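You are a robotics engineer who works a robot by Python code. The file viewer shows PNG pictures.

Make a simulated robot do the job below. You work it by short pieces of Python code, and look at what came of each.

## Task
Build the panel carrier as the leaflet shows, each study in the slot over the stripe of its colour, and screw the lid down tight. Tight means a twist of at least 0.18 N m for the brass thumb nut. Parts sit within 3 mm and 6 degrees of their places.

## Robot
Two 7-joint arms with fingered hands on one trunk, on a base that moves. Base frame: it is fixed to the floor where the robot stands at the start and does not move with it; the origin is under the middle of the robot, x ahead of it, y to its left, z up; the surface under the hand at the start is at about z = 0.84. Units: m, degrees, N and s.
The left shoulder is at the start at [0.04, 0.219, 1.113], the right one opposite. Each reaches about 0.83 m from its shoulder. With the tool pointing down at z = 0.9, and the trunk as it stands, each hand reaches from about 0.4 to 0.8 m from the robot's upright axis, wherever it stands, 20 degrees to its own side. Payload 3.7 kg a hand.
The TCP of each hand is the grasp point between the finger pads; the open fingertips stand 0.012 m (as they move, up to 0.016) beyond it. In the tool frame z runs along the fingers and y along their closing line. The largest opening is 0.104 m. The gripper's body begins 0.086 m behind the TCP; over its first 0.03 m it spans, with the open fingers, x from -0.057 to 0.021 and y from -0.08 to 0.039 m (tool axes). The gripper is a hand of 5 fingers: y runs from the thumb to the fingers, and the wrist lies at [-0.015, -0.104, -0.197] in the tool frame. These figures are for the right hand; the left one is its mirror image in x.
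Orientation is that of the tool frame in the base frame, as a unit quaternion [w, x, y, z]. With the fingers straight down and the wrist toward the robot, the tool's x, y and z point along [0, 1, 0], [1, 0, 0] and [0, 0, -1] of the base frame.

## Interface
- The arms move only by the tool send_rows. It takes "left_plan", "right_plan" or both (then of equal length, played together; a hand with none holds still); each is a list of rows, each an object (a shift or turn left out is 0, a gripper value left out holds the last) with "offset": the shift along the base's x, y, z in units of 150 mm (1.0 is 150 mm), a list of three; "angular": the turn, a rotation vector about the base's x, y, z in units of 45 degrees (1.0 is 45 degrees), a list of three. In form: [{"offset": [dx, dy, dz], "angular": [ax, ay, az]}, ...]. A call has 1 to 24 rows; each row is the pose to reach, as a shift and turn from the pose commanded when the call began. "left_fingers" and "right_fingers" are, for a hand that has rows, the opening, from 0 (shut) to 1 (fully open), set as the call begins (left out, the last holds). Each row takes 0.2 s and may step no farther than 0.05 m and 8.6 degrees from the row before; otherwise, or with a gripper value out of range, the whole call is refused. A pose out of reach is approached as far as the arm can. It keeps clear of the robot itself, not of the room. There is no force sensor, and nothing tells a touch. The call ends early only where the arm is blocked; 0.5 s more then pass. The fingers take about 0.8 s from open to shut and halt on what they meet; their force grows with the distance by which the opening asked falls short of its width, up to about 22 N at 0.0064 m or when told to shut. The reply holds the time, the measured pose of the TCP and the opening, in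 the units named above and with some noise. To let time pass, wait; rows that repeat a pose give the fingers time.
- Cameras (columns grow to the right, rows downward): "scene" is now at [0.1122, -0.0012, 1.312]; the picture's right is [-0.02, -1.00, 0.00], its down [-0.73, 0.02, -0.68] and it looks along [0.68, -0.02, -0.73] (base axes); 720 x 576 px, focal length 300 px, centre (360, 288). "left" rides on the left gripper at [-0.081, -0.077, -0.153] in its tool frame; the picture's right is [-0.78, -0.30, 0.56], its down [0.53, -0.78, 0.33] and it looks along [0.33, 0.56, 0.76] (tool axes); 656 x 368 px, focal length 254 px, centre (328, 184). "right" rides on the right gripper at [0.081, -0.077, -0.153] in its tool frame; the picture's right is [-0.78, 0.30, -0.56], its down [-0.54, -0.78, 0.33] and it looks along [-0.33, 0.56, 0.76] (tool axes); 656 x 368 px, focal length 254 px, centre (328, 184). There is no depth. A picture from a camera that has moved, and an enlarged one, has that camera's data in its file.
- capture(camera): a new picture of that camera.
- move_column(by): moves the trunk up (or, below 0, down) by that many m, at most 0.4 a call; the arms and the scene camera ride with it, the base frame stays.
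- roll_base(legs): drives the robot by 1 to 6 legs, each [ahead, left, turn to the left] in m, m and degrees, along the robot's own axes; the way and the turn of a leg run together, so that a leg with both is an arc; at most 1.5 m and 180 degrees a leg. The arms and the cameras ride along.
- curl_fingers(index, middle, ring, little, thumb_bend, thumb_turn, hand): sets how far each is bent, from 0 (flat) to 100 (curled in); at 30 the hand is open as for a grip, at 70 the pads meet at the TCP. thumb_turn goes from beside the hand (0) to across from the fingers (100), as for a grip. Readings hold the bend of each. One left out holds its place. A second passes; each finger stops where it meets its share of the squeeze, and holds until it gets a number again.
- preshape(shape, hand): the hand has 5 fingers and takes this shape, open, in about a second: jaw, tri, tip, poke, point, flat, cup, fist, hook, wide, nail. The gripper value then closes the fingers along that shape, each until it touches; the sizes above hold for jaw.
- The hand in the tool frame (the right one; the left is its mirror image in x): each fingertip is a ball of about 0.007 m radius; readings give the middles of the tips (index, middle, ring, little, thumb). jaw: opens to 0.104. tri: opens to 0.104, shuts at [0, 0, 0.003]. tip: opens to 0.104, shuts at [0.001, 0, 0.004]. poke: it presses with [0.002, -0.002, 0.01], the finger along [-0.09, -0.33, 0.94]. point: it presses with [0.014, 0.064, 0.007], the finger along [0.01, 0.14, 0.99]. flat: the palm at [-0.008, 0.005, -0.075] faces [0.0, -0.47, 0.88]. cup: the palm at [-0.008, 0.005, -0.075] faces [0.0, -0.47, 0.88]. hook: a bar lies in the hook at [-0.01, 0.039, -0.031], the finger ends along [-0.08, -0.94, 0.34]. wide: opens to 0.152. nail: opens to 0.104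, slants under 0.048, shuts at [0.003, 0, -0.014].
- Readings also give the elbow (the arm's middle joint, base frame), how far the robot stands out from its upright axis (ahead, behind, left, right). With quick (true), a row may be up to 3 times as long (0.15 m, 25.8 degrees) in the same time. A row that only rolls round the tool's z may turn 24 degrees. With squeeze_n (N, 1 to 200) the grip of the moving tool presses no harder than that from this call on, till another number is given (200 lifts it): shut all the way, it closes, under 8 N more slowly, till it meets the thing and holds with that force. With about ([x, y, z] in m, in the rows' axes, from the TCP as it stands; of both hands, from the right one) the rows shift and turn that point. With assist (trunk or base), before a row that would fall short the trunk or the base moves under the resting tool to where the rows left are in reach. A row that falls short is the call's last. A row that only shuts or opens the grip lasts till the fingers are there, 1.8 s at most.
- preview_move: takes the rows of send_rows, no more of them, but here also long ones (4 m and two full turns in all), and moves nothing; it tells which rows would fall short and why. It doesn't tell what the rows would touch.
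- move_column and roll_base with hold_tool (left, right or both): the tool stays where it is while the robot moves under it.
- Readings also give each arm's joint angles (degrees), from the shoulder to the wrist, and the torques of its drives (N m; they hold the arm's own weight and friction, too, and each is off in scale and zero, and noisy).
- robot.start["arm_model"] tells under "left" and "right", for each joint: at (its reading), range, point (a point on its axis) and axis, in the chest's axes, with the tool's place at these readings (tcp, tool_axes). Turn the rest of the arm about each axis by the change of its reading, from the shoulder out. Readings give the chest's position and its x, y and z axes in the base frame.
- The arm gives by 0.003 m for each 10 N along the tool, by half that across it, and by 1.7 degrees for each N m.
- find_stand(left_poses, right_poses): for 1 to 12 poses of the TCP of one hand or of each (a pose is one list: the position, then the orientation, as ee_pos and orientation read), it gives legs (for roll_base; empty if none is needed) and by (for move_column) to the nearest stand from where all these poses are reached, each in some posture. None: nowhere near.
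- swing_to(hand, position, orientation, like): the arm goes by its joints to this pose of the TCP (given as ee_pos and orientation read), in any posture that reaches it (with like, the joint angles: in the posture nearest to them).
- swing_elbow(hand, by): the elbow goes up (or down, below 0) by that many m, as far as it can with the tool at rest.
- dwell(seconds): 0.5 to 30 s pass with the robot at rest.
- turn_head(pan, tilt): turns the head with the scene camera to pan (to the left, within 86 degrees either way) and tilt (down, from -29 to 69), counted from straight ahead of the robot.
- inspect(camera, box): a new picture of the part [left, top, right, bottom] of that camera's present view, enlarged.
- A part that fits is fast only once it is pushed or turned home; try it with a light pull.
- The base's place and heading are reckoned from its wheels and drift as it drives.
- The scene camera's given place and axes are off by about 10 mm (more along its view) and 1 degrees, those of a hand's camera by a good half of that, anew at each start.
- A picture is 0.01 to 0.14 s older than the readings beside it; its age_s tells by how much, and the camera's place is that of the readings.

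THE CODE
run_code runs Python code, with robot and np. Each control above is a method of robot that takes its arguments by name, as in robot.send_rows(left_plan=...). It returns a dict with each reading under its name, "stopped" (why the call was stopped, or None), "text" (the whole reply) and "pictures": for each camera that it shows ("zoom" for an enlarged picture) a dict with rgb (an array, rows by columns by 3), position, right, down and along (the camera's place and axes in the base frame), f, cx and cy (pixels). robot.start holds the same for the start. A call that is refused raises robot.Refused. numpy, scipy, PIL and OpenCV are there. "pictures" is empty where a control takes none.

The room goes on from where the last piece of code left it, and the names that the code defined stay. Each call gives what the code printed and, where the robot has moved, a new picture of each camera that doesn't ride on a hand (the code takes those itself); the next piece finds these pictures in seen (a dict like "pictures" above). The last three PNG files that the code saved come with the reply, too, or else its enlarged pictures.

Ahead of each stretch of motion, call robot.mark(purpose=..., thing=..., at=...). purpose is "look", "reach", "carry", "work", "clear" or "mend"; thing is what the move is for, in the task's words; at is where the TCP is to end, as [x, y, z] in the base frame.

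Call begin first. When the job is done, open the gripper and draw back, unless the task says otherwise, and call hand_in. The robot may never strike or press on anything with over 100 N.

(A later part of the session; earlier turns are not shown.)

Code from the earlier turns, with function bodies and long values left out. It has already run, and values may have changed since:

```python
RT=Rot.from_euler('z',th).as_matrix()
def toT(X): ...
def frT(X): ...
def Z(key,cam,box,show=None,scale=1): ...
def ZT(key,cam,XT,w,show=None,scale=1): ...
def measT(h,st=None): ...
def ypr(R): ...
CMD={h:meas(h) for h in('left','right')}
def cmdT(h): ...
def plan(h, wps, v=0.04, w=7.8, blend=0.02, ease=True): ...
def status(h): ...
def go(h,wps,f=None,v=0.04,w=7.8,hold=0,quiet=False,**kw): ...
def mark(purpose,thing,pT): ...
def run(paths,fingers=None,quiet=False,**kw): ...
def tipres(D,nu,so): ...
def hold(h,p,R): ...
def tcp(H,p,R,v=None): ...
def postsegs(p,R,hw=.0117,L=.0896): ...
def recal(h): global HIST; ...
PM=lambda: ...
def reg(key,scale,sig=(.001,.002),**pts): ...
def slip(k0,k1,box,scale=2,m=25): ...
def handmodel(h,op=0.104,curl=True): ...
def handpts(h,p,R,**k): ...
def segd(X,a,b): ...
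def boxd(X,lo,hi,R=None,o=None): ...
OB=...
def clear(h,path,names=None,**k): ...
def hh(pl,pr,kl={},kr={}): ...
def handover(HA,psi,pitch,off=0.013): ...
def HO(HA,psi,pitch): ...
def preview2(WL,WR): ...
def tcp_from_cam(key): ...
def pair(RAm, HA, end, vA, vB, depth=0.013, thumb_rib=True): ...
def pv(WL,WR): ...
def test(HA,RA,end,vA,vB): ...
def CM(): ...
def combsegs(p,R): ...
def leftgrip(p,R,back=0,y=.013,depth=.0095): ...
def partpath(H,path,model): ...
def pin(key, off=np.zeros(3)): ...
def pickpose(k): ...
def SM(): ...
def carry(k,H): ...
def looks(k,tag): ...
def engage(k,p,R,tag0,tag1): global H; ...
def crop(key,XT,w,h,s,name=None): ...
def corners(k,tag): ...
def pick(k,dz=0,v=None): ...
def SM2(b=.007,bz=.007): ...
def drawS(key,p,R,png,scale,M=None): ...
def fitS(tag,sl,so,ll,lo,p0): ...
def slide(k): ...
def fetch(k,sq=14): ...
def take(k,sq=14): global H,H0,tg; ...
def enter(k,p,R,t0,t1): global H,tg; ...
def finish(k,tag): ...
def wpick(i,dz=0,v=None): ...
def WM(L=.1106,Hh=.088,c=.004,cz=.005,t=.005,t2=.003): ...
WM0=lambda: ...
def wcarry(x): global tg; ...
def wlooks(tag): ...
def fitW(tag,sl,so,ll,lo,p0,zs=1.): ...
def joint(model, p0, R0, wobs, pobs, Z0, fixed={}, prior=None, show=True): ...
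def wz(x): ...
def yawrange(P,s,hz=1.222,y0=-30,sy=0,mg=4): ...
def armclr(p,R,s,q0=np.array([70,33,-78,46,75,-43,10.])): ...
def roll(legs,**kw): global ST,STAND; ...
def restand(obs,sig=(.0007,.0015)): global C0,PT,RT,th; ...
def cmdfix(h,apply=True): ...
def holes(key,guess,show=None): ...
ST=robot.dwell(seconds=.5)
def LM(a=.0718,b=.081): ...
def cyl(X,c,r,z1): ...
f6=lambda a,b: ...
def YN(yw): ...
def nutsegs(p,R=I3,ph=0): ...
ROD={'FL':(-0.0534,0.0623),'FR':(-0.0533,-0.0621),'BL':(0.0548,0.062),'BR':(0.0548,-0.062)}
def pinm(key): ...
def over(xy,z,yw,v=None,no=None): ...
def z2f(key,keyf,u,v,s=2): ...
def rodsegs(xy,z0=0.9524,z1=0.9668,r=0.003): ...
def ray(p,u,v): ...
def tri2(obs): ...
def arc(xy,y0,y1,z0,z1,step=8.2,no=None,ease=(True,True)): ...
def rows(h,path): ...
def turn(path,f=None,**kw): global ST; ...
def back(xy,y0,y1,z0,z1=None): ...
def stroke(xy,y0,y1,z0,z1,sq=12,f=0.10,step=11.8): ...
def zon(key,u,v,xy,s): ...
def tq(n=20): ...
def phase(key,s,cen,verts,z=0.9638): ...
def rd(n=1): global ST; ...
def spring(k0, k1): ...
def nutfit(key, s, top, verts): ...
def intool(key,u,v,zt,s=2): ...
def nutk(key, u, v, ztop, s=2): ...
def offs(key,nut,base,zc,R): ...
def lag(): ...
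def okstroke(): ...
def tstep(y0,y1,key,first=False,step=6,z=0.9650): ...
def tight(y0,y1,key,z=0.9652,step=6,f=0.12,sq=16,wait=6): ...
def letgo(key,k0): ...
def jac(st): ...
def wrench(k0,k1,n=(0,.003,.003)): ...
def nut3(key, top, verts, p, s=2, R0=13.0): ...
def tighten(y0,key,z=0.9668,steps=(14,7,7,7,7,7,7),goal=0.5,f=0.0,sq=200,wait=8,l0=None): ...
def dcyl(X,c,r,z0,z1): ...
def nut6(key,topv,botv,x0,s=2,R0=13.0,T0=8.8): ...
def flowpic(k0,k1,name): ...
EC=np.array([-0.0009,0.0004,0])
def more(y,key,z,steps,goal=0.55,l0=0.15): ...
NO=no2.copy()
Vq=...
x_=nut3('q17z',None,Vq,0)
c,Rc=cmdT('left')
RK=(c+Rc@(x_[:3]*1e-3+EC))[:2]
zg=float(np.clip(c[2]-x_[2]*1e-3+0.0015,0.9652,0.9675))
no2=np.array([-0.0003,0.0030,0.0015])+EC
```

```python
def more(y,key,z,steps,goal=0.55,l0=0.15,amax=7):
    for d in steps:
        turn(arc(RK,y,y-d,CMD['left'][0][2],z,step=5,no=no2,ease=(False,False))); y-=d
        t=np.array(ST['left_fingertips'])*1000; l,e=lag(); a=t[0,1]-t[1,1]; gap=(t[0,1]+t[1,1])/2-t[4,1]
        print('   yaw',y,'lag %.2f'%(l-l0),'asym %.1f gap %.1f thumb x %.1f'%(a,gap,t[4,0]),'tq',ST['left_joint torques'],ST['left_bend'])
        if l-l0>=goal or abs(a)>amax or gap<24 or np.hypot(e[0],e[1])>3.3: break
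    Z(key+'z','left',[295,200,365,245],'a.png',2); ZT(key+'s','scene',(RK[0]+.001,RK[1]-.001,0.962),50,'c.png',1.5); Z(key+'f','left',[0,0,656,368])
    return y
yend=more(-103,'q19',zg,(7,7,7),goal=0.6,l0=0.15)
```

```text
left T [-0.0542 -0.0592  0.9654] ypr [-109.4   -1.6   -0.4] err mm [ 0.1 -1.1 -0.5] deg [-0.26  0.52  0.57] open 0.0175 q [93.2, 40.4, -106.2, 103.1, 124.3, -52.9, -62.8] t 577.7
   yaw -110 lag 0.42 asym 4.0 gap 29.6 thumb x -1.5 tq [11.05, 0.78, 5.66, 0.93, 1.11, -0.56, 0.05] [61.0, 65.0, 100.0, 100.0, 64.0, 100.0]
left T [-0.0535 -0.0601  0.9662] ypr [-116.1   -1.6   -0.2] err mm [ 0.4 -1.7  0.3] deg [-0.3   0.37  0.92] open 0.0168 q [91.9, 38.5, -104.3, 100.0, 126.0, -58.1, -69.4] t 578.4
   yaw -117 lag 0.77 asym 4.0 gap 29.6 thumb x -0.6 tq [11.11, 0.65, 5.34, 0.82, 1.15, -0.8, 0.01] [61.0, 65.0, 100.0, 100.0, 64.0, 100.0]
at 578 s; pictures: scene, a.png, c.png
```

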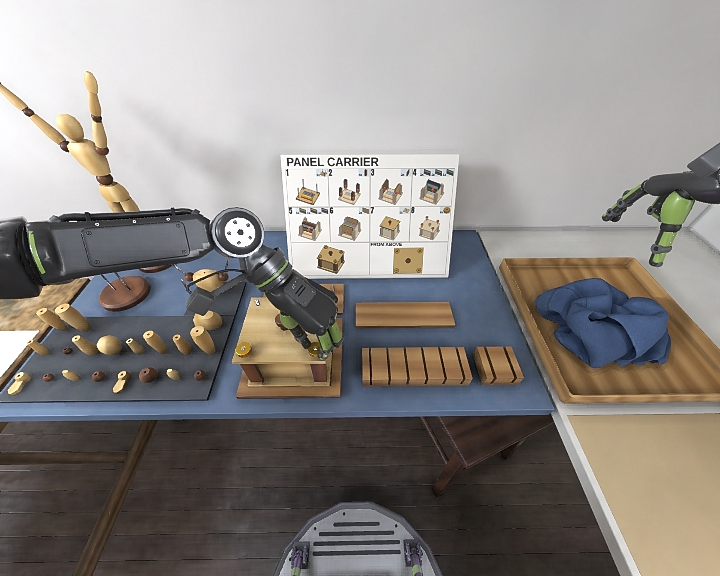

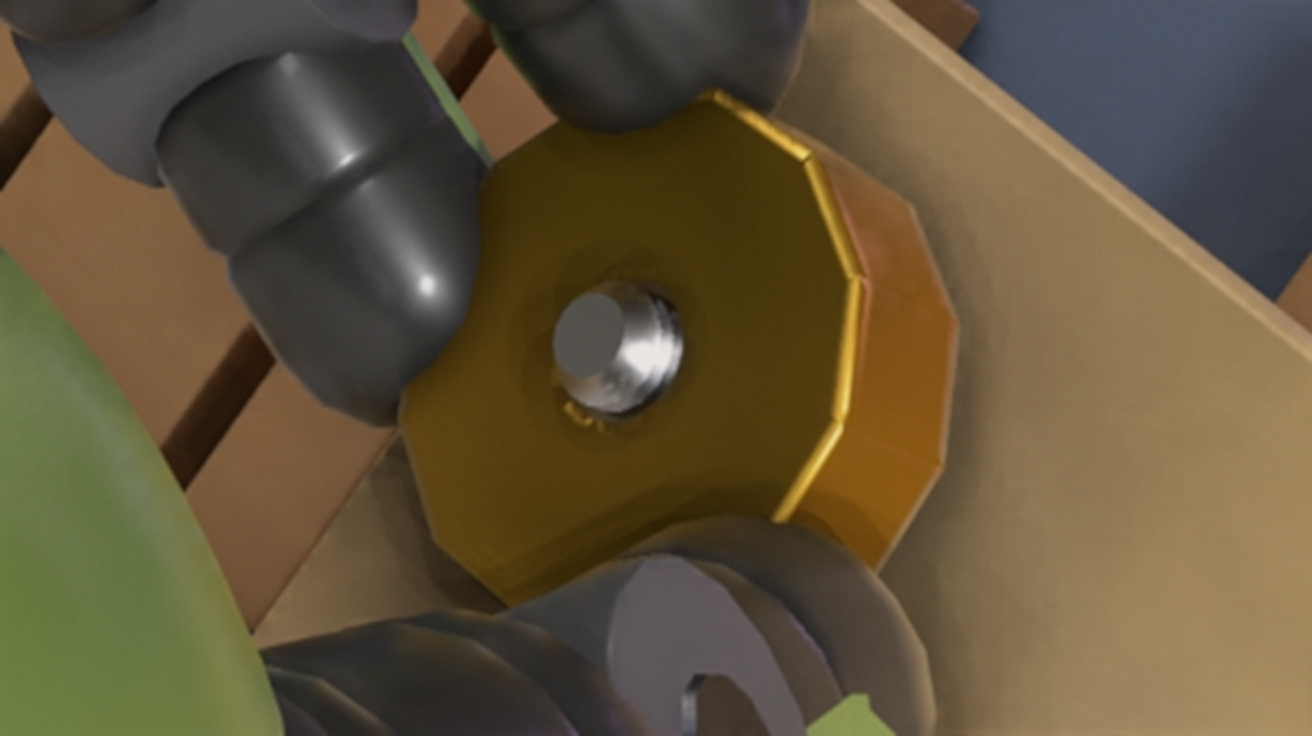

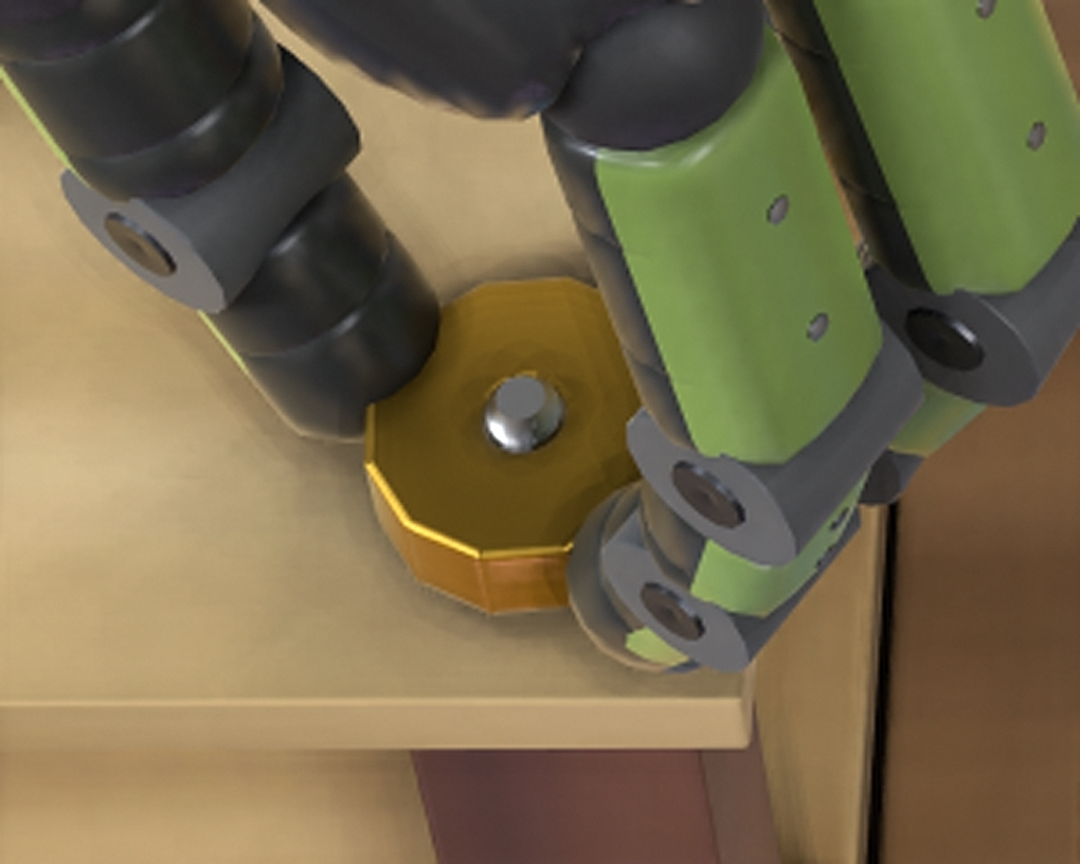

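```python
mark('clear','brass thumb nut',(-0.054,-0.058,0.99))
letgo('q20','q19'); wrench('q19f','q20f')
```

```text
left T [-0.0538 -0.0586  0.9648] ypr [-117.    -1.5   -0.3] err mm [ 0.1 -0.3 -1.1] deg [-0.15  0.42 -0.01] open 0.0389 q [91.8, 38.3, -104.2, 99.7, 126.2, -58.7, -70.1] t 579.7
   tq [11.53, 0.56, 5.22, 0.01, 0.65, 0.35, 0.08]
202 rot deg [ 0.131  0.047 -1.339] cam shift [2.07 1.08 0.59] med res 0.21 => twist 0.787
q19f dtau [-0.42  0.09  0.12  0.81  0.5  -1.15 -0.07] F [-3.8 -0.9 -2.3] M [-0.02 -0.03  0.28] sd [1.24 1.09 1.4  0.14 0.15 0.11] res [ 0.7  0.1 -0.6  0.7 -0.4  0.5  0.  -0.2 -0.2]
at 580 s; pictures: scene, b.png
```

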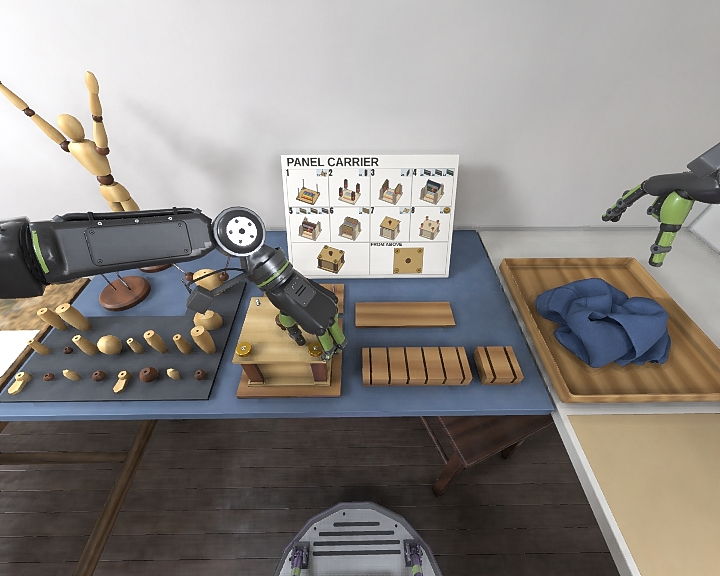

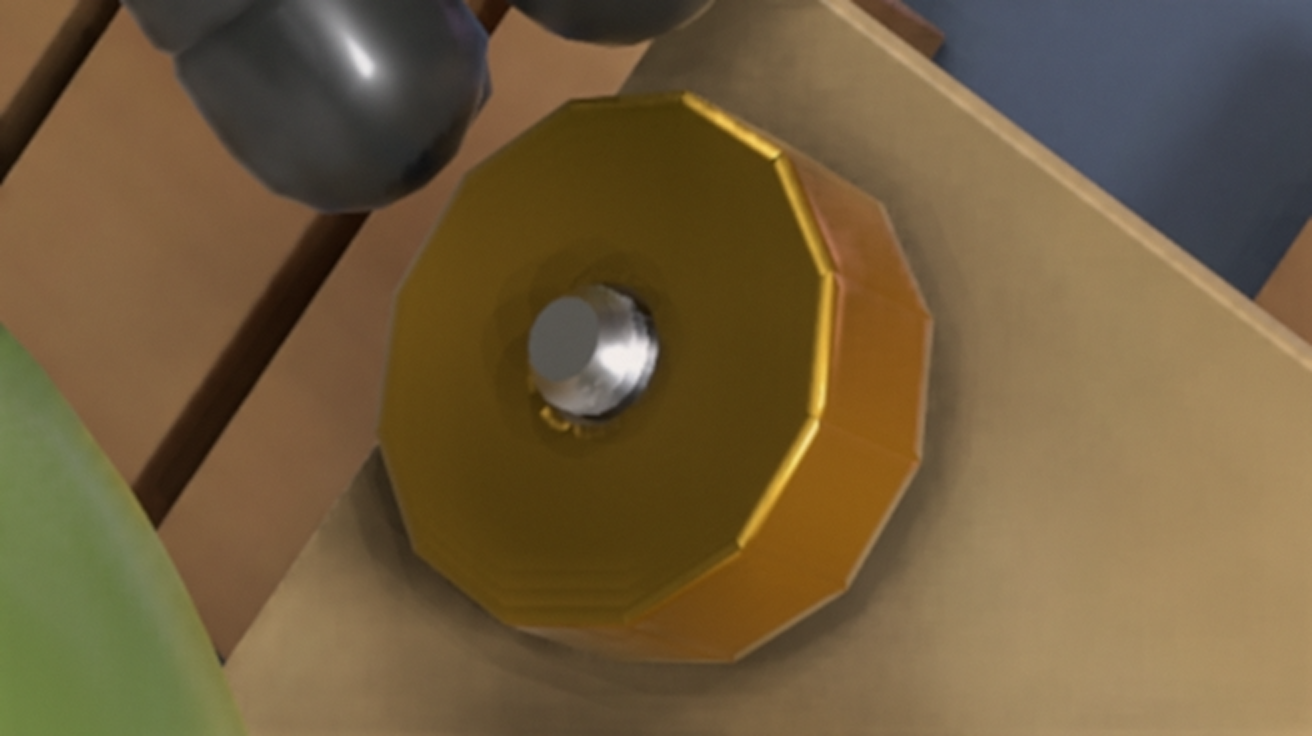

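```python
Vq=[(686,92),(782,155),(833,273),(820,421),(742,548),(629,624),(509,625),(416,551),(379,436),(397,299),(466,175),(570,100)]
print(nutfit('q20z',2,(564,338),Vq))
MN=['BR','FL','FR']
N1=np.array([0.141,0.0865])+np.array([-0.0005,-0.0008])
def clr(path,names,op):
    out={}
    for p_,R__ in path:
        X,r=handpts('left',toT(p_)+[0.0025,0,0],RT.T@R__,op=op)
        for n in names:
            Xs=X+[0.0012,0,0] if n in('box','tops','knob','mnuts') else X
            d=(OB[n](Xs)-r).min()*1000; out[n]=min(out.get(n,1e9),d)
    return {k:int(round(v)) for k,v in out.items()}
NM=['mrod','leaf','box','knob','tops','pegs','mann','mnuts']
for yw in(80,86,92,98):
    w=over(N1-[0.0015,0],0.8612,yw,no=np.array([-0.001,0.0012,0.001])); P1=np.array(w[0])
    for dy,dx in((0,0),(-.02,0.003),(-.035,0.004),(-.05,0.005)):
        pts=[(P1[0]+dx,P1[1]+dy,1.0),(P1[0]+dx,P1[1]+dy,0.95),(P1[0]+dx*.5,P1[1]+dy*.25,0.90),(P1[0],P1[1],0.882),tuple(P1)]
        path=[(frT(np.array(a)*(1-t)+np.array(b)*t),RT@YN(yw)) for a,b in zip(pts[:-1],pts[1:]) for t in np.linspace(0,1,6)]
        print(yw,dy,clr(path,NM,0.034))
```

```text
out 2.86 mm phase 20.0 R 12.92 rms 0.10
80 0 {'mrod': 11, 'leaf': 89, 'box': 10, 'knob': 67, 'tops': 12, 'pegs': 30, 'mann': 24, 'mnuts': 57}
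80 -0.02 {'mrod': 16, 'leaf': 89, 'box': 10, 'knob': 67, 'tops': 12, 'pegs': 30, 'mann': 24, 'mnuts': 57}
80 -0.035 {'mrod': 26, 'leaf': 89, 'box': 10, 'knob': 67, 'tops': 12, 'pegs': 30, 'mann': 24, 'mnuts': 57}
80 -0.05 {'mrod': 28, 'leaf': 89, 'box': 10, 'knob': 67, 'tops': 12, 'pegs': 30, 'mann': 24, 'mnuts': 57}
86 0 {'mrod': 15, 'leaf': 81, 'box': 13, 'knob': 73, 'tops': 16, 'pegs': 31, 'mann': 24, 'mnuts': 60}
86 -0.02 {'mrod': 18, 'leaf': 81, 'box': 13, 'knob': 73, 'tops': 16, 'pegs': 31, 'mann': 24, 'mnuts': 60}
86 -0.035 {'mrod': 27, 'leaf': 81, 'box': 13, 'knob': 73, 'tops': 16, 'pegs': 31, 'mann': 24, 'mnuts': 60}
86 -0.05 {'mrod': 29, 'leaf': 81, 'box': 13, 'knob': 73, 'tops': 16, 'pegs': 31, 'mann': 24, 'mnuts': 60}
92 0 {'mrod': 19, 'leaf': 74, 'box': 13, 'knob': 79, 'tops': 19, 'pegs': 28, 'mann': 23, 'mnuts': 64}
92 -0.02 {'mrod': 21, 'leaf': 74, 'box': 13, 'knob': 79, 'tops': 19, 'pegs': 28, 'mann': 23, 'mnuts': 64}
92 -0.035 {'mrod': 28, 'leaf': 74, 'box': 13, 'knob': 79, 'tops': 19, 'pegs': 28, 'mann': 23, 'mnuts': 64}
92 -0.05 {'mrod': 29, 'leaf': 74, 'box': 13, 'knob': 79, 'tops': 19, 'pegs': 28, 'mann': 23, 'mnuts': 64}
98 0 {'mrod': 22, 'leaf': 67, 'box': 12, 'knob': 84, 'tops': 20, 'pegs': 26, 'mann': 23, 'mnuts': 68}
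98 -0.02 {'mrod': 25, 'leaf': 67, 'box': 12, 'knob': 84, 'tops': 20, 'pegs': 26, 'mann': 23, 'mnuts': 68}
98 -0.035 {'mrod': 28, 'leaf': 67, 'box': 12, 'knob': 84, 'tops': 20, 'pegs': 26, 'mann': 23, 'mnuts': 68}
98 -0.05 {'mrod': 29, 'leaf': 67, 'box': 12, 'knob': 84, 'tops': 20, 'pegs': 26, 'mann': 23, 'mnuts': 68}
at 580 s; pictures: none, as the robot has not moved
```

```python
import inspect as _i
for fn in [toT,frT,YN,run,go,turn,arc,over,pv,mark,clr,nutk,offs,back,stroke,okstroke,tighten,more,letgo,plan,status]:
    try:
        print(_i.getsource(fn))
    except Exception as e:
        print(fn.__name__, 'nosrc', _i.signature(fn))
status()
```

```text
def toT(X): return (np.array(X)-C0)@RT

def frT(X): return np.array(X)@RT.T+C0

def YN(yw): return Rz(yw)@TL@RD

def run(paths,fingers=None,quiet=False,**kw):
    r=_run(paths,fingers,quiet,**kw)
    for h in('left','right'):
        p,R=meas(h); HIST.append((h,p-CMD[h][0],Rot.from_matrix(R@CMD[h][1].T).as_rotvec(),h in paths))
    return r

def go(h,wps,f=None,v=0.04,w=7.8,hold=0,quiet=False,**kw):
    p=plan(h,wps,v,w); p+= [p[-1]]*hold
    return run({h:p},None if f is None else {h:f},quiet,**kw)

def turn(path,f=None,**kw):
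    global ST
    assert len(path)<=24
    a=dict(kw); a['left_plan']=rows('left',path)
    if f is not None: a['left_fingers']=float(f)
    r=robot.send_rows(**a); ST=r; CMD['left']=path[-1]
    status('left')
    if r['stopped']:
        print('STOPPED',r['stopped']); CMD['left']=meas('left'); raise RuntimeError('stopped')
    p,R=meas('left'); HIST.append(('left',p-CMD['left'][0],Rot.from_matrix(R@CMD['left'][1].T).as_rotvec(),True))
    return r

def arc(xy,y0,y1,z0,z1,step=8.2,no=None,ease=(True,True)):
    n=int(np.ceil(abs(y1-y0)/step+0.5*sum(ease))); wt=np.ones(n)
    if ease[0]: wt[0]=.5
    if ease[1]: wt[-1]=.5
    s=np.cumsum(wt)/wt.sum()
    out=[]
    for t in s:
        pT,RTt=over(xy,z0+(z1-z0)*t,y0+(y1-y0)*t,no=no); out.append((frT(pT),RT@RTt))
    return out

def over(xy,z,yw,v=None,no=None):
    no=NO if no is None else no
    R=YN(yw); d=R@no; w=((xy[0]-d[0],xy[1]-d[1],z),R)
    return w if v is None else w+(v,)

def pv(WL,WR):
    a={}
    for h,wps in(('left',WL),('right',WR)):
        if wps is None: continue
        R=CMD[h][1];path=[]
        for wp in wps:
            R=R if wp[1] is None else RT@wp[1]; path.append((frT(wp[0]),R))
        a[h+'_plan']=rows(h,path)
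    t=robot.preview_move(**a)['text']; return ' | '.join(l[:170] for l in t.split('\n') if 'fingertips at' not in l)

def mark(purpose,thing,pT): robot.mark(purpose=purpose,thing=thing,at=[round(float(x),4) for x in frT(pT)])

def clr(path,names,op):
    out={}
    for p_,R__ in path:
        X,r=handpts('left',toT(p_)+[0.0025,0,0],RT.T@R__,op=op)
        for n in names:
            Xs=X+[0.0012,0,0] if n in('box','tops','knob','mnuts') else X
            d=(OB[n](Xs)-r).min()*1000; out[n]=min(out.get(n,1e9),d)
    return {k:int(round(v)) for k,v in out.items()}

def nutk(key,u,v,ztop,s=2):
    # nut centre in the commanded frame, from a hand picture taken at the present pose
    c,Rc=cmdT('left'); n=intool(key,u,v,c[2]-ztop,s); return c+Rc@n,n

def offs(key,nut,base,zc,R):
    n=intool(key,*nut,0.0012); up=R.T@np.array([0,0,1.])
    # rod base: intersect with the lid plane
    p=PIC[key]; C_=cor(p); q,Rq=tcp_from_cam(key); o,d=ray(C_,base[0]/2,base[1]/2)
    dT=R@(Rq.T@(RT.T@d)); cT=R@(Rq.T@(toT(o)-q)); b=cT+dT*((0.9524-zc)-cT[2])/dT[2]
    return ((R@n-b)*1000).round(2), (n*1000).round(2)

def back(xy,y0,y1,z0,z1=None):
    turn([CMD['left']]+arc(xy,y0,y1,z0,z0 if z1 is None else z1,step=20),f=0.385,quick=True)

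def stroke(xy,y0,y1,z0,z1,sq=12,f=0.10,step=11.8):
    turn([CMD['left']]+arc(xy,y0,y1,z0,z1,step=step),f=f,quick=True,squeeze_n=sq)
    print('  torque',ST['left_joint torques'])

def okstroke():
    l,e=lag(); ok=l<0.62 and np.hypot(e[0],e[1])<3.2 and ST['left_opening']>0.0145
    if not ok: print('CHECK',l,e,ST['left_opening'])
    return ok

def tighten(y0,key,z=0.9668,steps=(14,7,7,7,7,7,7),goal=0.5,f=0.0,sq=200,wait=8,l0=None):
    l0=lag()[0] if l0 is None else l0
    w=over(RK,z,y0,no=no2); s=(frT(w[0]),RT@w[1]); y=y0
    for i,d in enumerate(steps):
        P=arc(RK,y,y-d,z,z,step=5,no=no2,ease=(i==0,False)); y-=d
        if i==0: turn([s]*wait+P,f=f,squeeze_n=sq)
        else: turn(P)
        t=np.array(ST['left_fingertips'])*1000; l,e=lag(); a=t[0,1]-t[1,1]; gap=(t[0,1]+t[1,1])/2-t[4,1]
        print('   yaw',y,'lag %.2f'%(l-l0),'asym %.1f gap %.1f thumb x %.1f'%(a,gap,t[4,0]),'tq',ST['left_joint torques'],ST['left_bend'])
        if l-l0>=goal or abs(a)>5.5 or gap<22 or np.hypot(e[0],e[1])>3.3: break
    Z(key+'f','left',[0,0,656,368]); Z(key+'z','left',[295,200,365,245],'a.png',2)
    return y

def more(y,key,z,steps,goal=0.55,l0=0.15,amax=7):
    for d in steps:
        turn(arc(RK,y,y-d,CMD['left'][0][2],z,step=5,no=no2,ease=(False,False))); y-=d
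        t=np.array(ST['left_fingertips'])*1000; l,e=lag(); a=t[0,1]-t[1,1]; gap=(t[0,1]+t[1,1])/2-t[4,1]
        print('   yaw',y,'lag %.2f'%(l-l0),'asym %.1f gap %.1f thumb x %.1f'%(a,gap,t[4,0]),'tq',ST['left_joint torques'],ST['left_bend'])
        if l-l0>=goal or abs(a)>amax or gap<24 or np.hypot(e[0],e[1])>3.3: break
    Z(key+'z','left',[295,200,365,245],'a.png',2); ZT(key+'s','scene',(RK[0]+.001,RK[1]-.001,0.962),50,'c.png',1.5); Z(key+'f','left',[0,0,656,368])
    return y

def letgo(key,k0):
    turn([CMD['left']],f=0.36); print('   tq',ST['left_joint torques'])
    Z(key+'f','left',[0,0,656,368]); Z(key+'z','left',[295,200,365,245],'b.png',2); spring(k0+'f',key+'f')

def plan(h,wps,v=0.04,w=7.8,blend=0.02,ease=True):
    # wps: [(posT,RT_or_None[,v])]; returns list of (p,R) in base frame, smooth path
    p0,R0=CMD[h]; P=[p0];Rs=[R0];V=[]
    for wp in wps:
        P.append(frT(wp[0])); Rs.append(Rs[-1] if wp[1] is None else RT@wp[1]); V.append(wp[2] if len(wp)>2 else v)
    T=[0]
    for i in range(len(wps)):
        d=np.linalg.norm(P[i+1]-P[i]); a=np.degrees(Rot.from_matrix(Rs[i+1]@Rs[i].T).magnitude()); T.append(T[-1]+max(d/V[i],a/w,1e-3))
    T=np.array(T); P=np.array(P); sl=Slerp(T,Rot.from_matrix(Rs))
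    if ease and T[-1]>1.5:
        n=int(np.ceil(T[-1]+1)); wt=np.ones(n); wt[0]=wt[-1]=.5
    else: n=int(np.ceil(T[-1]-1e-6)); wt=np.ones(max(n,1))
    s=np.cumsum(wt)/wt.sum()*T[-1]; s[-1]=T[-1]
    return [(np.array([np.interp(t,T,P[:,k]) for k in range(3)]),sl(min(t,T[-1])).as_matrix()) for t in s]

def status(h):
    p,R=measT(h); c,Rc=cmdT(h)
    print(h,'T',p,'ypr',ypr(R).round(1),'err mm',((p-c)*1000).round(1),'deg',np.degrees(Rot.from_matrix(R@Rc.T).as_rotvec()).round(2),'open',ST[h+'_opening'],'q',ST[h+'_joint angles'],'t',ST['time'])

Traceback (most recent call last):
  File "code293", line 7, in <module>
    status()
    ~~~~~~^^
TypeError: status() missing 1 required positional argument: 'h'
at 580 s; pictures: none, as the robot has not moved
```

```python
status('left')
print(N1, NM, MN, NO, ROD)
P1=np.array([0.139,0.0857])
c0,R0_=cmdT('left'); print(c0)
W=[((c0[0],c0[1],0.99),YN(-117),0.015),((-0.02,-0.045,1.02),YN(-70)),((0.05,-0.01,1.025),YN(0)),((0.11,0.035,1.02),YN(60)),((P1[0]+.004,P1[1]-.035,1.0),YN(92)),((P1[0]+.004,P1[1]-.035,0.95),YN(92)),((P1[0]+.002,P1[1]-.009,0.90),YN(92),0.02),((P1[0],P1[1],0.882),YN(92),0.012)]
print(pv(W,None))
path=plan('left',W,v=0.04,w=20)
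print(len(path)); print(clr(path,['box','mrod','tops','knob','leaf','mann','pegs'],0.036))
```

```text
left T [-0.0538 -0.0586  0.9648] ypr [-117.    -1.5   -0.3] err mm [ 0.1 -0.3 -1.1] deg [-0.15  0.42 -0.01] open 0.0389 q [91.8, 38.3, -104.2, 99.7, 126.2, -58.7, -70.1] t 579.7
[0.1405 0.0857] ['mrod', 'leaf', 'box', 'knob', 'tops', 'pegs', 'mann', 'mnuts'] ['BR', 'FL', 'FR'] [-0.0012  0.0034  0.0015] {'FL': (-0.0534, 0.0623), 'FR': (-0.0533, -0.0621), 'BL': (0.0548, 0.062), 'BR': (0.0548, -0.062)}
[-0.0539 -0.0584  0.9659]
every row is in reach
19
{'box': 7, 'mrod': 27, 'tops': 0, 'knob': 25, 'leaf': 83, 'mann': 22, 'pegs': 29}
at 580 s; pictures: scene
```

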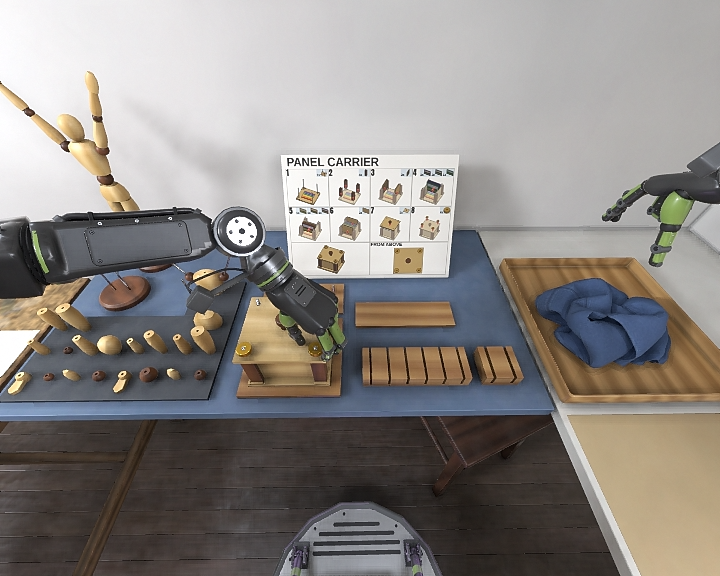

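```python
W=[((c0[0],c0[1],0.99),YN(-117),0.014),((-0.02,-0.045,1.02),YN(-70)),((0.05,-0.01,1.025),YN(0)),((0.11,0.035,1.02),YN(60)),((P1[0]+.004,P1[1]-.035,1.0),YN(92)),((P1[0]+.004,P1[1]-.035,0.95),YN(92),0.025),((P1[0]+.002,P1[1]-.009,0.90),YN(92),0.02),((P1[0],P1[1],0.882),YN(92),0.012)]
path=plan('left',W,v=0.04,w=13)
print(len(path))
for p in path: print(toT(p[0]).round(3), ypr(RT.T@p[1]).round(0), clr([p],['box','mrod','tops','knob','leaf','mann','pegs','mnuts'],0.036))
```

```text
26
[-0.054 -0.058  0.973] [-117.   -1.    0.] {'box': 7, 'mrod': 195, 'tops': 0, 'knob': 25, 'leaf': 299, 'mann': 185, 'pegs': 231, 'mnuts': 0}
[-0.054 -0.058  0.986] [-117.   -1.    0.] {'box': 20, 'mrod': 203, 'tops': 8, 'knob': 29, 'leaf': 305, 'mann': 191, 'pegs': 237, 'mnuts': 11}
[-0.047 -0.056  0.996] [-108.   -1.    0.] {'box': 30, 'mrod': 211, 'tops': 16, 'knob': 27, 'leaf': 301, 'mann': 191, 'pegs': 239, 'mnuts': 19}
[-0.038 -0.052  1.004] [-95.  -1.   0.] {'box': 38, 'mrod': 214, 'tops': 24, 'knob': 25, 'leaf': 294, 'mann': 190, 'pegs': 235, 'mnuts': 27}
[-0.029 -0.049  1.012] [-83.  -1.   0.] {'box': 46, 'mrod': 217, 'tops': 34, 'knob': 27, 'leaf': 288, 'mann': 190, 'pegs': 229, 'mnuts': 37}
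[-0.02  -0.045  1.02 ] [-70.  -1.   0.] {'box': 54, 'mrod': 213, 'tops': 47, 'knob': 31, 'leaf': 284, 'mann': 191, 'pegs': 223, 'mnuts': 50}
[-0.007 -0.039  1.021] [-57.  -1.  -0.] {'box': 55, 'mrod': 195, 'tops': 46, 'knob': 29, 'leaf': 273, 'mann': 188, 'pegs': 212, 'mnuts': 49}
[ 0.005 -0.032  1.022] [-45.  -1.   0.] {'box': 56, 'mrod': 179, 'tops': 44, 'knob': 28, 'leaf': 260, 'mann': 186, 'pegs': 202, 'mnuts': 47}
[ 0.018 -0.026  1.023] [-32.  -1.   0.] {'box': 57, 'mrod': 165, 'tops': 43, 'knob': 29, 'leaf': 248, 'mann': 184, 'pegs': 192, 'mnuts': 46}
[ 0.031 -0.02   1.024] [-19.  -1.   0.] {'box': 58, 'mrod': 153, 'tops': 45, 'knob': 30, 'leaf': 238, 'mann': 184, 'pegs': 185, 'mnuts': 48}
[ 0.043 -0.013  1.025] [-7. -1.  0.] {'box': 58, 'mrod': 144, 'tops': 52, 'knob': 32, 'leaf': 228, 'mann': 177, 'pegs': 179, 'mnuts': 54}
[ 0.056 -0.006  1.025] [ 6. -1. -0.] {'box': 58, 'mrod': 136, 'tops': 60, 'knob': 36, 'leaf': 217, 'mann': 169, 'pegs': 172, 'mnuts': 62}
[0.069 0.004 1.023] [19. -1.  0.] {'box': 57, 'mrod': 118, 'tops': 59, 'knob': 43, 'leaf': 206, 'mann': 156, 'pegs': 166, 'mnuts': 61}
[0.081 0.013 1.022] [31. -1.  0.] {'box': 56, 'mrod': 102, 'tops': 57, 'knob': 54, 'leaf': 195, 'mann': 144, 'pegs': 158, 'mnuts': 64}
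[0.094 0.023 1.021] [44. -1. -0.] {'box': 56, 'mrod': 88, 'tops': 58, 'knob': 67, 'leaf': 185, 'mann': 134, 'pegs': 153, 'mnuts': 70}
[0.107 0.032 1.02 ] [57. -1. -0.] {'box': 58, 'mrod': 73, 'tops': 61, 'knob': 82, 'leaf': 176, 'mann': 124, 'pegs': 151, 'mnuts': 79}
[0.119 0.039 1.014] [69. -1.  0.] {'box': 61, 'mrod': 58, 'tops': 62, 'knob': 97, 'leaf': 166, 'mann': 115, 'pegs': 142, 'mnuts': 87}
[0.132 0.046 1.006] [82. -1.  0.] {'box': 67, 'mrod': 44, 'tops': 64, 'knob': 109, 'leaf': 156, 'mann': 105, 'pegs': 131, 'mnuts': 98}
[0.143 0.051 0.995] [92. -1.  0.] {'box': 65, 'mrod': 33, 'tops': 66, 'knob': 108, 'leaf': 138, 'mann': 95, 'pegs': 119, 'mnuts': 108}
[0.143 0.051 0.971] [92. -1.  0.] {'box': 54, 'mrod': 28, 'tops': 45, 'knob': 99, 'leaf': 125, 'mann': 83, 'pegs': 95, 'mnuts': 100}
[0.143 0.052 0.948] [92. -1.  0.] {'box': 35, 'mrod': 32, 'tops': 30, 'knob': 96, 'leaf': 113, 'mann': 74, 'pegs': 73, 'mnuts': 93}
[0.142 0.061 0.93 ] [92. -1.  0.] {'box': 22, 'mrod': 29, 'tops': 25, 'knob': 95, 'leaf': 105, 'mann': 60, 'pegs': 58, 'mnuts': 95}
[0.142 0.07  0.913] [92. -1.  0.] {'box': 16, 'mrod': 27, 'tops': 27, 'knob': 89, 'leaf': 97, 'mann': 46, 'pegs': 45, 'mnuts': 86}
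[0.141 0.078 0.898] [92. -1.  0.] {'box': 16, 'mrod': 27, 'tops': 30, 'knob': 85, 'leaf': 90, 'mann': 32, 'pegs': 38, 'mnuts': 80}
[0.14  0.083 0.887] [92. -1.  0.] {'box': 17, 'mrod': 27, 'tops': 28, 'knob': 84, 'leaf': 85, 'mann': 24, 'pegs': 32, 'mnuts': 76}
[0.139 0.086 0.882] [92. -1.  0.] {'box': 18, 'mrod': 27, 'tops': 25, 'knob': 84, 'leaf': 83, 'mann': 22, 'pegs': 29, 'mnuts': 75}
at 580 s; pictures: none, as the robot has not moved
```

```python
mark('reach','brass thumb nut',(P1[0],P1[1],0.8612))
path=plan('left',W[:6],v=0.04,w=13)
print(len(path))
turn(path,f=0.36,quick=True)
Z('n1h','left',[0,0,656,368],'a.png',2)
ZT('n1s','scene',(0.12,0.08,0.88),200,'b.png',1.5)
```

```text
21
left T [0.1416 0.0491 0.9501] ypr [92.  -1.4 -0.1] err mm [-1.4 -1.6  0.1] deg [ 0.18 -0.09 -0.03] open 0.0388 q [95.0, 6.9, -119.8, 54.1, 85.3, -97.6, 137.0] t 584.4
at 584 s; pictures: scene, a.png, b.png
```

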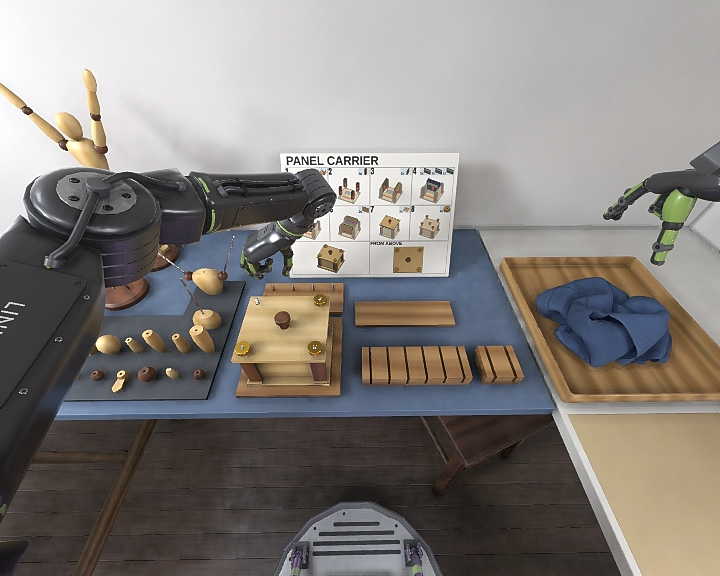

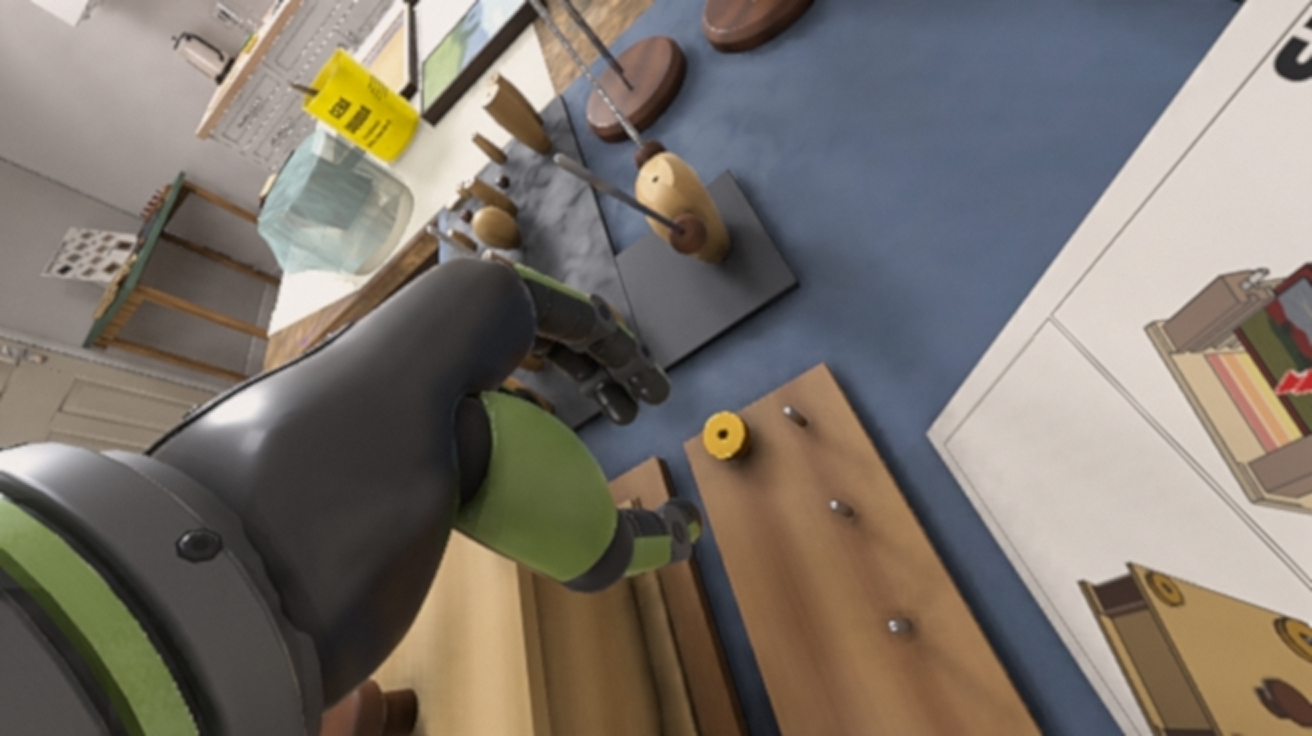

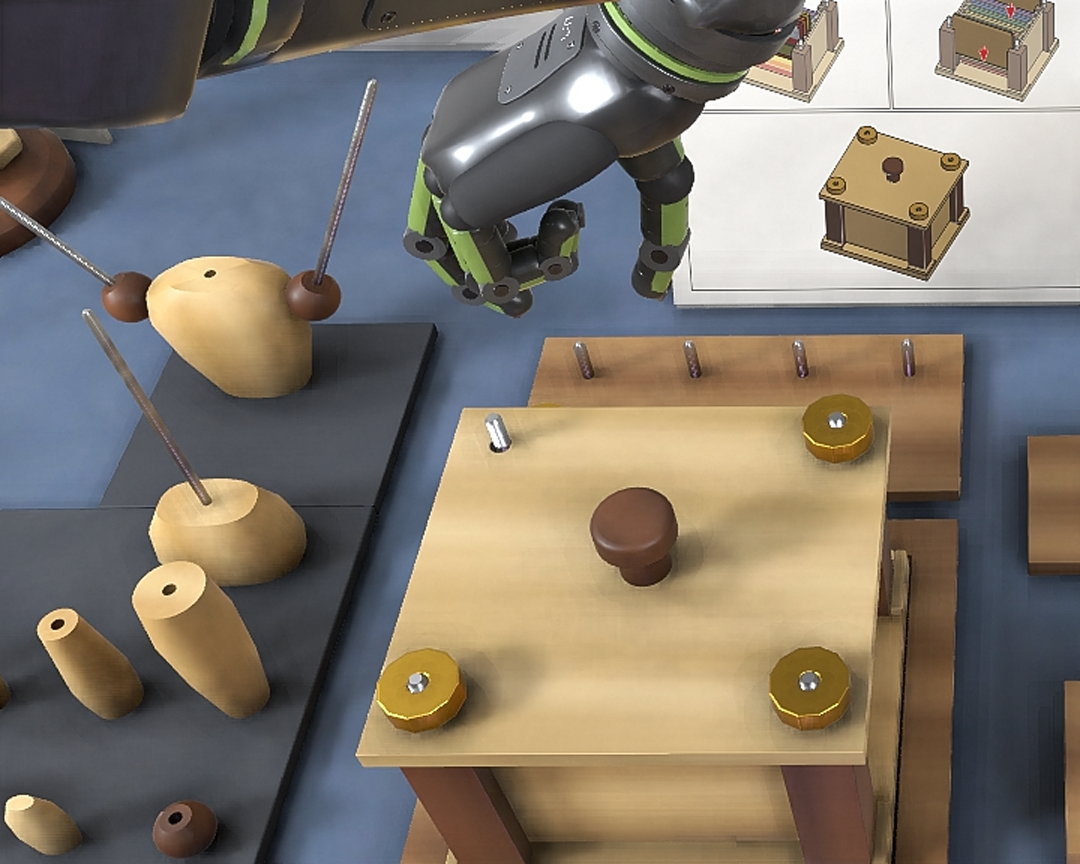

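```python
print(nutk('n1h',723,434,0.8601))
print(ST['left_fingertips'], ST['left_joint torques'])
Z('n1h2','left',[320,190,410,240],'a.png',1.5)
print(cmdT('left')[0], measT('left')[0])
```

```text
(array([0.1393, 0.0864, 0.8608]), array([0.0024, 0.0339, 0.0899]))
[[-0.0082, 0.0258, 0.0036], [0.009, 0.0255, 0.0044], [0.0243, -0.0074, -0.0548], [0.0363, -0.0075, -0.0616], [-0.0005, -0.0274, 0.003]] [15.5, 1.68, 3.5, -1.81, -0.81, -0.69, 0.03]
[0.143  0.0507 0.95  ] [0.1416 0.0491 0.9501]
at 584 s; pictures: a.png
```

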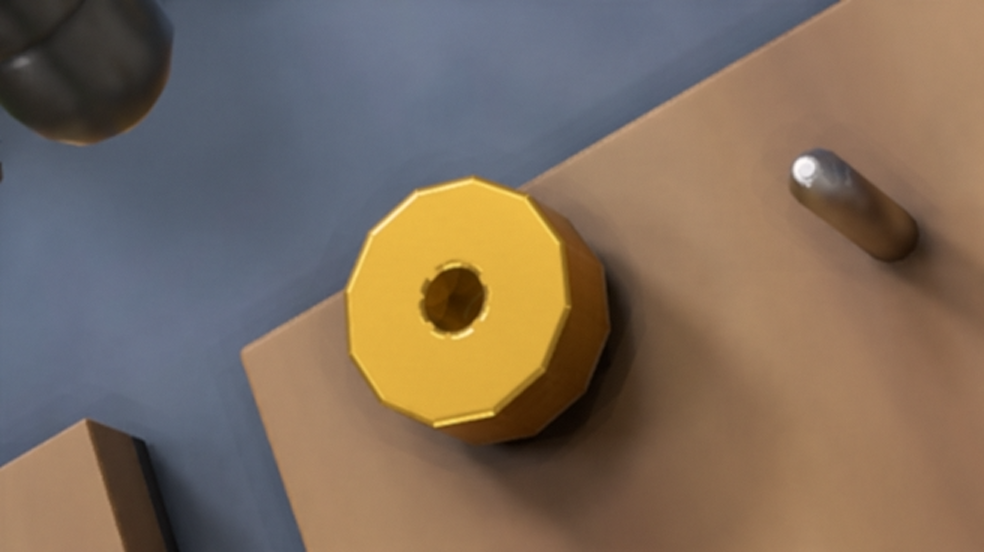

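```python
go('left',[((P1[0]+.002,P1[1]-.009,0.90),YN(92),0.02),((P1[0],P1[1],0.882),YN(92),0.012)],f=0.33)
Z('n1g','left',[230,160,430,272],'a.png',2)
Z('n1gf','left',[0,0,656,368],'b.png',1.5)
```

```text
left T [0.139  0.086  0.8817] ypr [92.1 -1.4  0. ] err mm [ 0.   0.3 -0.3] deg [0.19 0.02 0.08] open 0.0343 q [86.8, 10.6, -118.5, 53.0, 78.2, -92.4, 137.5] t 586.1
at 586 s; pictures: scene, a.png, b.png
```

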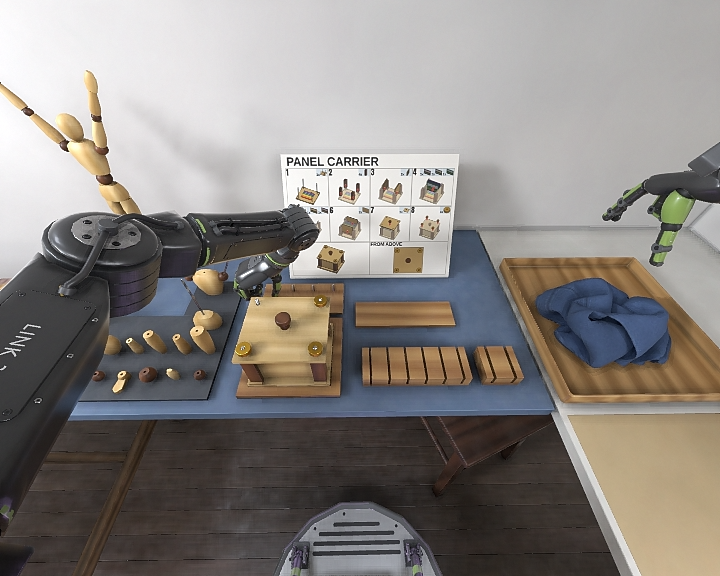

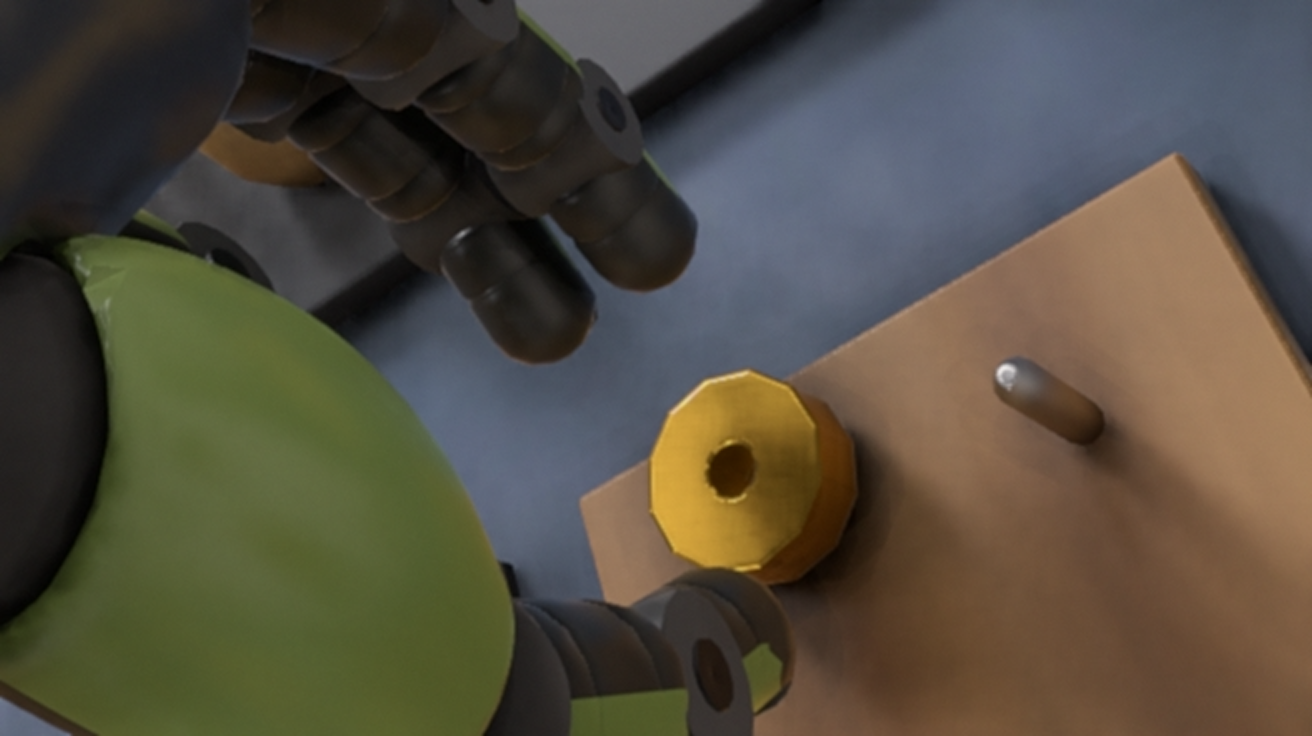

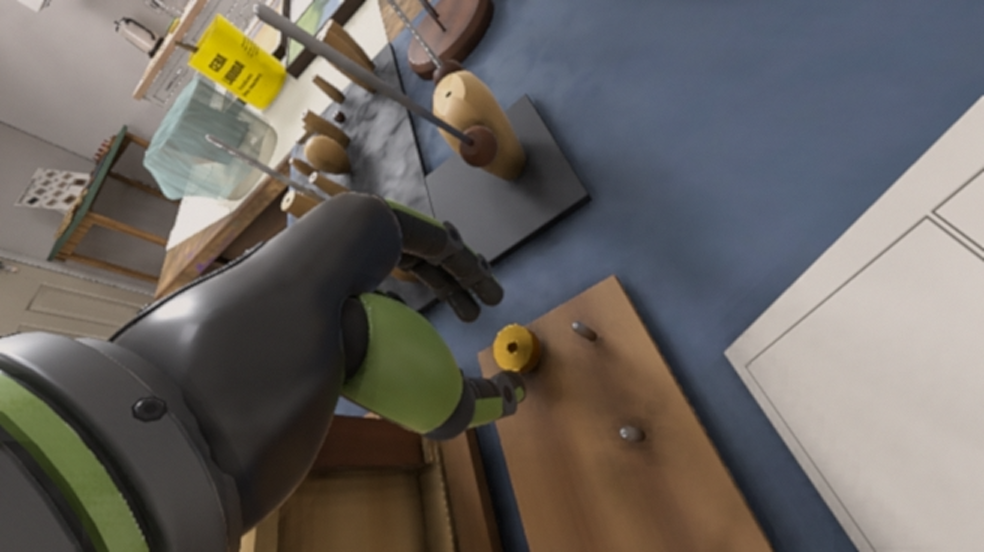

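```python
print(nutk('n1g',731,470,0.8601))
print(ST['left_fingertips'])
print(nut3('n1g',None,[(751,370),(795,390),(820,435),(817,493),(793,542),(753,570),(672,552),(650,512),(650,458),(670,413),(707,379)],0))
```

```text
(array([0.1388, 0.0857, 0.8601]), array([ 0.0002, -0.0005,  0.0219]))
[[-0.0079, 0.024, 0.0049], [0.0085, 0.0243, 0.0037], [0.0243, -0.0074, -0.0548], [0.0363, -0.0075, -0.0616], [-0.0003, -0.0254, 0.0027]]
n1g tool xyz [ -70.71  -76.19 -154.94] phase 24.5 rms 0.0 cmd-ish z 0.8817 bend [57.0, 57.0, 95.0, 96.0, 57.0, 100.0]
[ -70.7131  -76.1865 -154.9433   24.4534]
at 586 s; pictures: none, as the robot has not moved
```

```python
P1=np.array([0.1388,0.0857])
go('left',[over(P1,0.8612,92,0.009,no=np.array([0,0.001,0]))])
run({'left':[CMD['left']]*2},{'left':0.12},squeeze_n=14)
print(ST['left_fingertips'],ST['left_bend'])
Z('n1c','left',[230,160,430,272],'a.png',2)
```

```text
left T [0.1391 0.083  0.8601] ypr [92.  -1.4 -0.1] err mm [ 0.3 -1.7 -1.1] deg [ 0.18 -0.09 -0.03] open 0.0343 q [84.1, 9.4, -118.6, 50.2, 77.2, -90.8, 137.3] t 587.2
left T [0.1393 0.0834 0.8599] ypr [92.  -1.4  0. ] err mm [ 0.5 -1.4 -1.3] deg [ 0.19  0.02 -0.03] open 0.0203 q [84.1, 9.3, -118.6, 50.0, 77.1, -90.8, 137.2] t 588.5
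[[-0.0086, 0.018, 0.004], [0.0079, 0.0172, 0.0038], [0.0248, -0.0077, -0.0626], [0.0358, -0.007, -0.0676], [-0.0009, -0.0163, 0.002]] [61.0, 63.0, 100.0, 100.0, 62.0, 100.0]
at 589 s; pictures: scene, a.png
```

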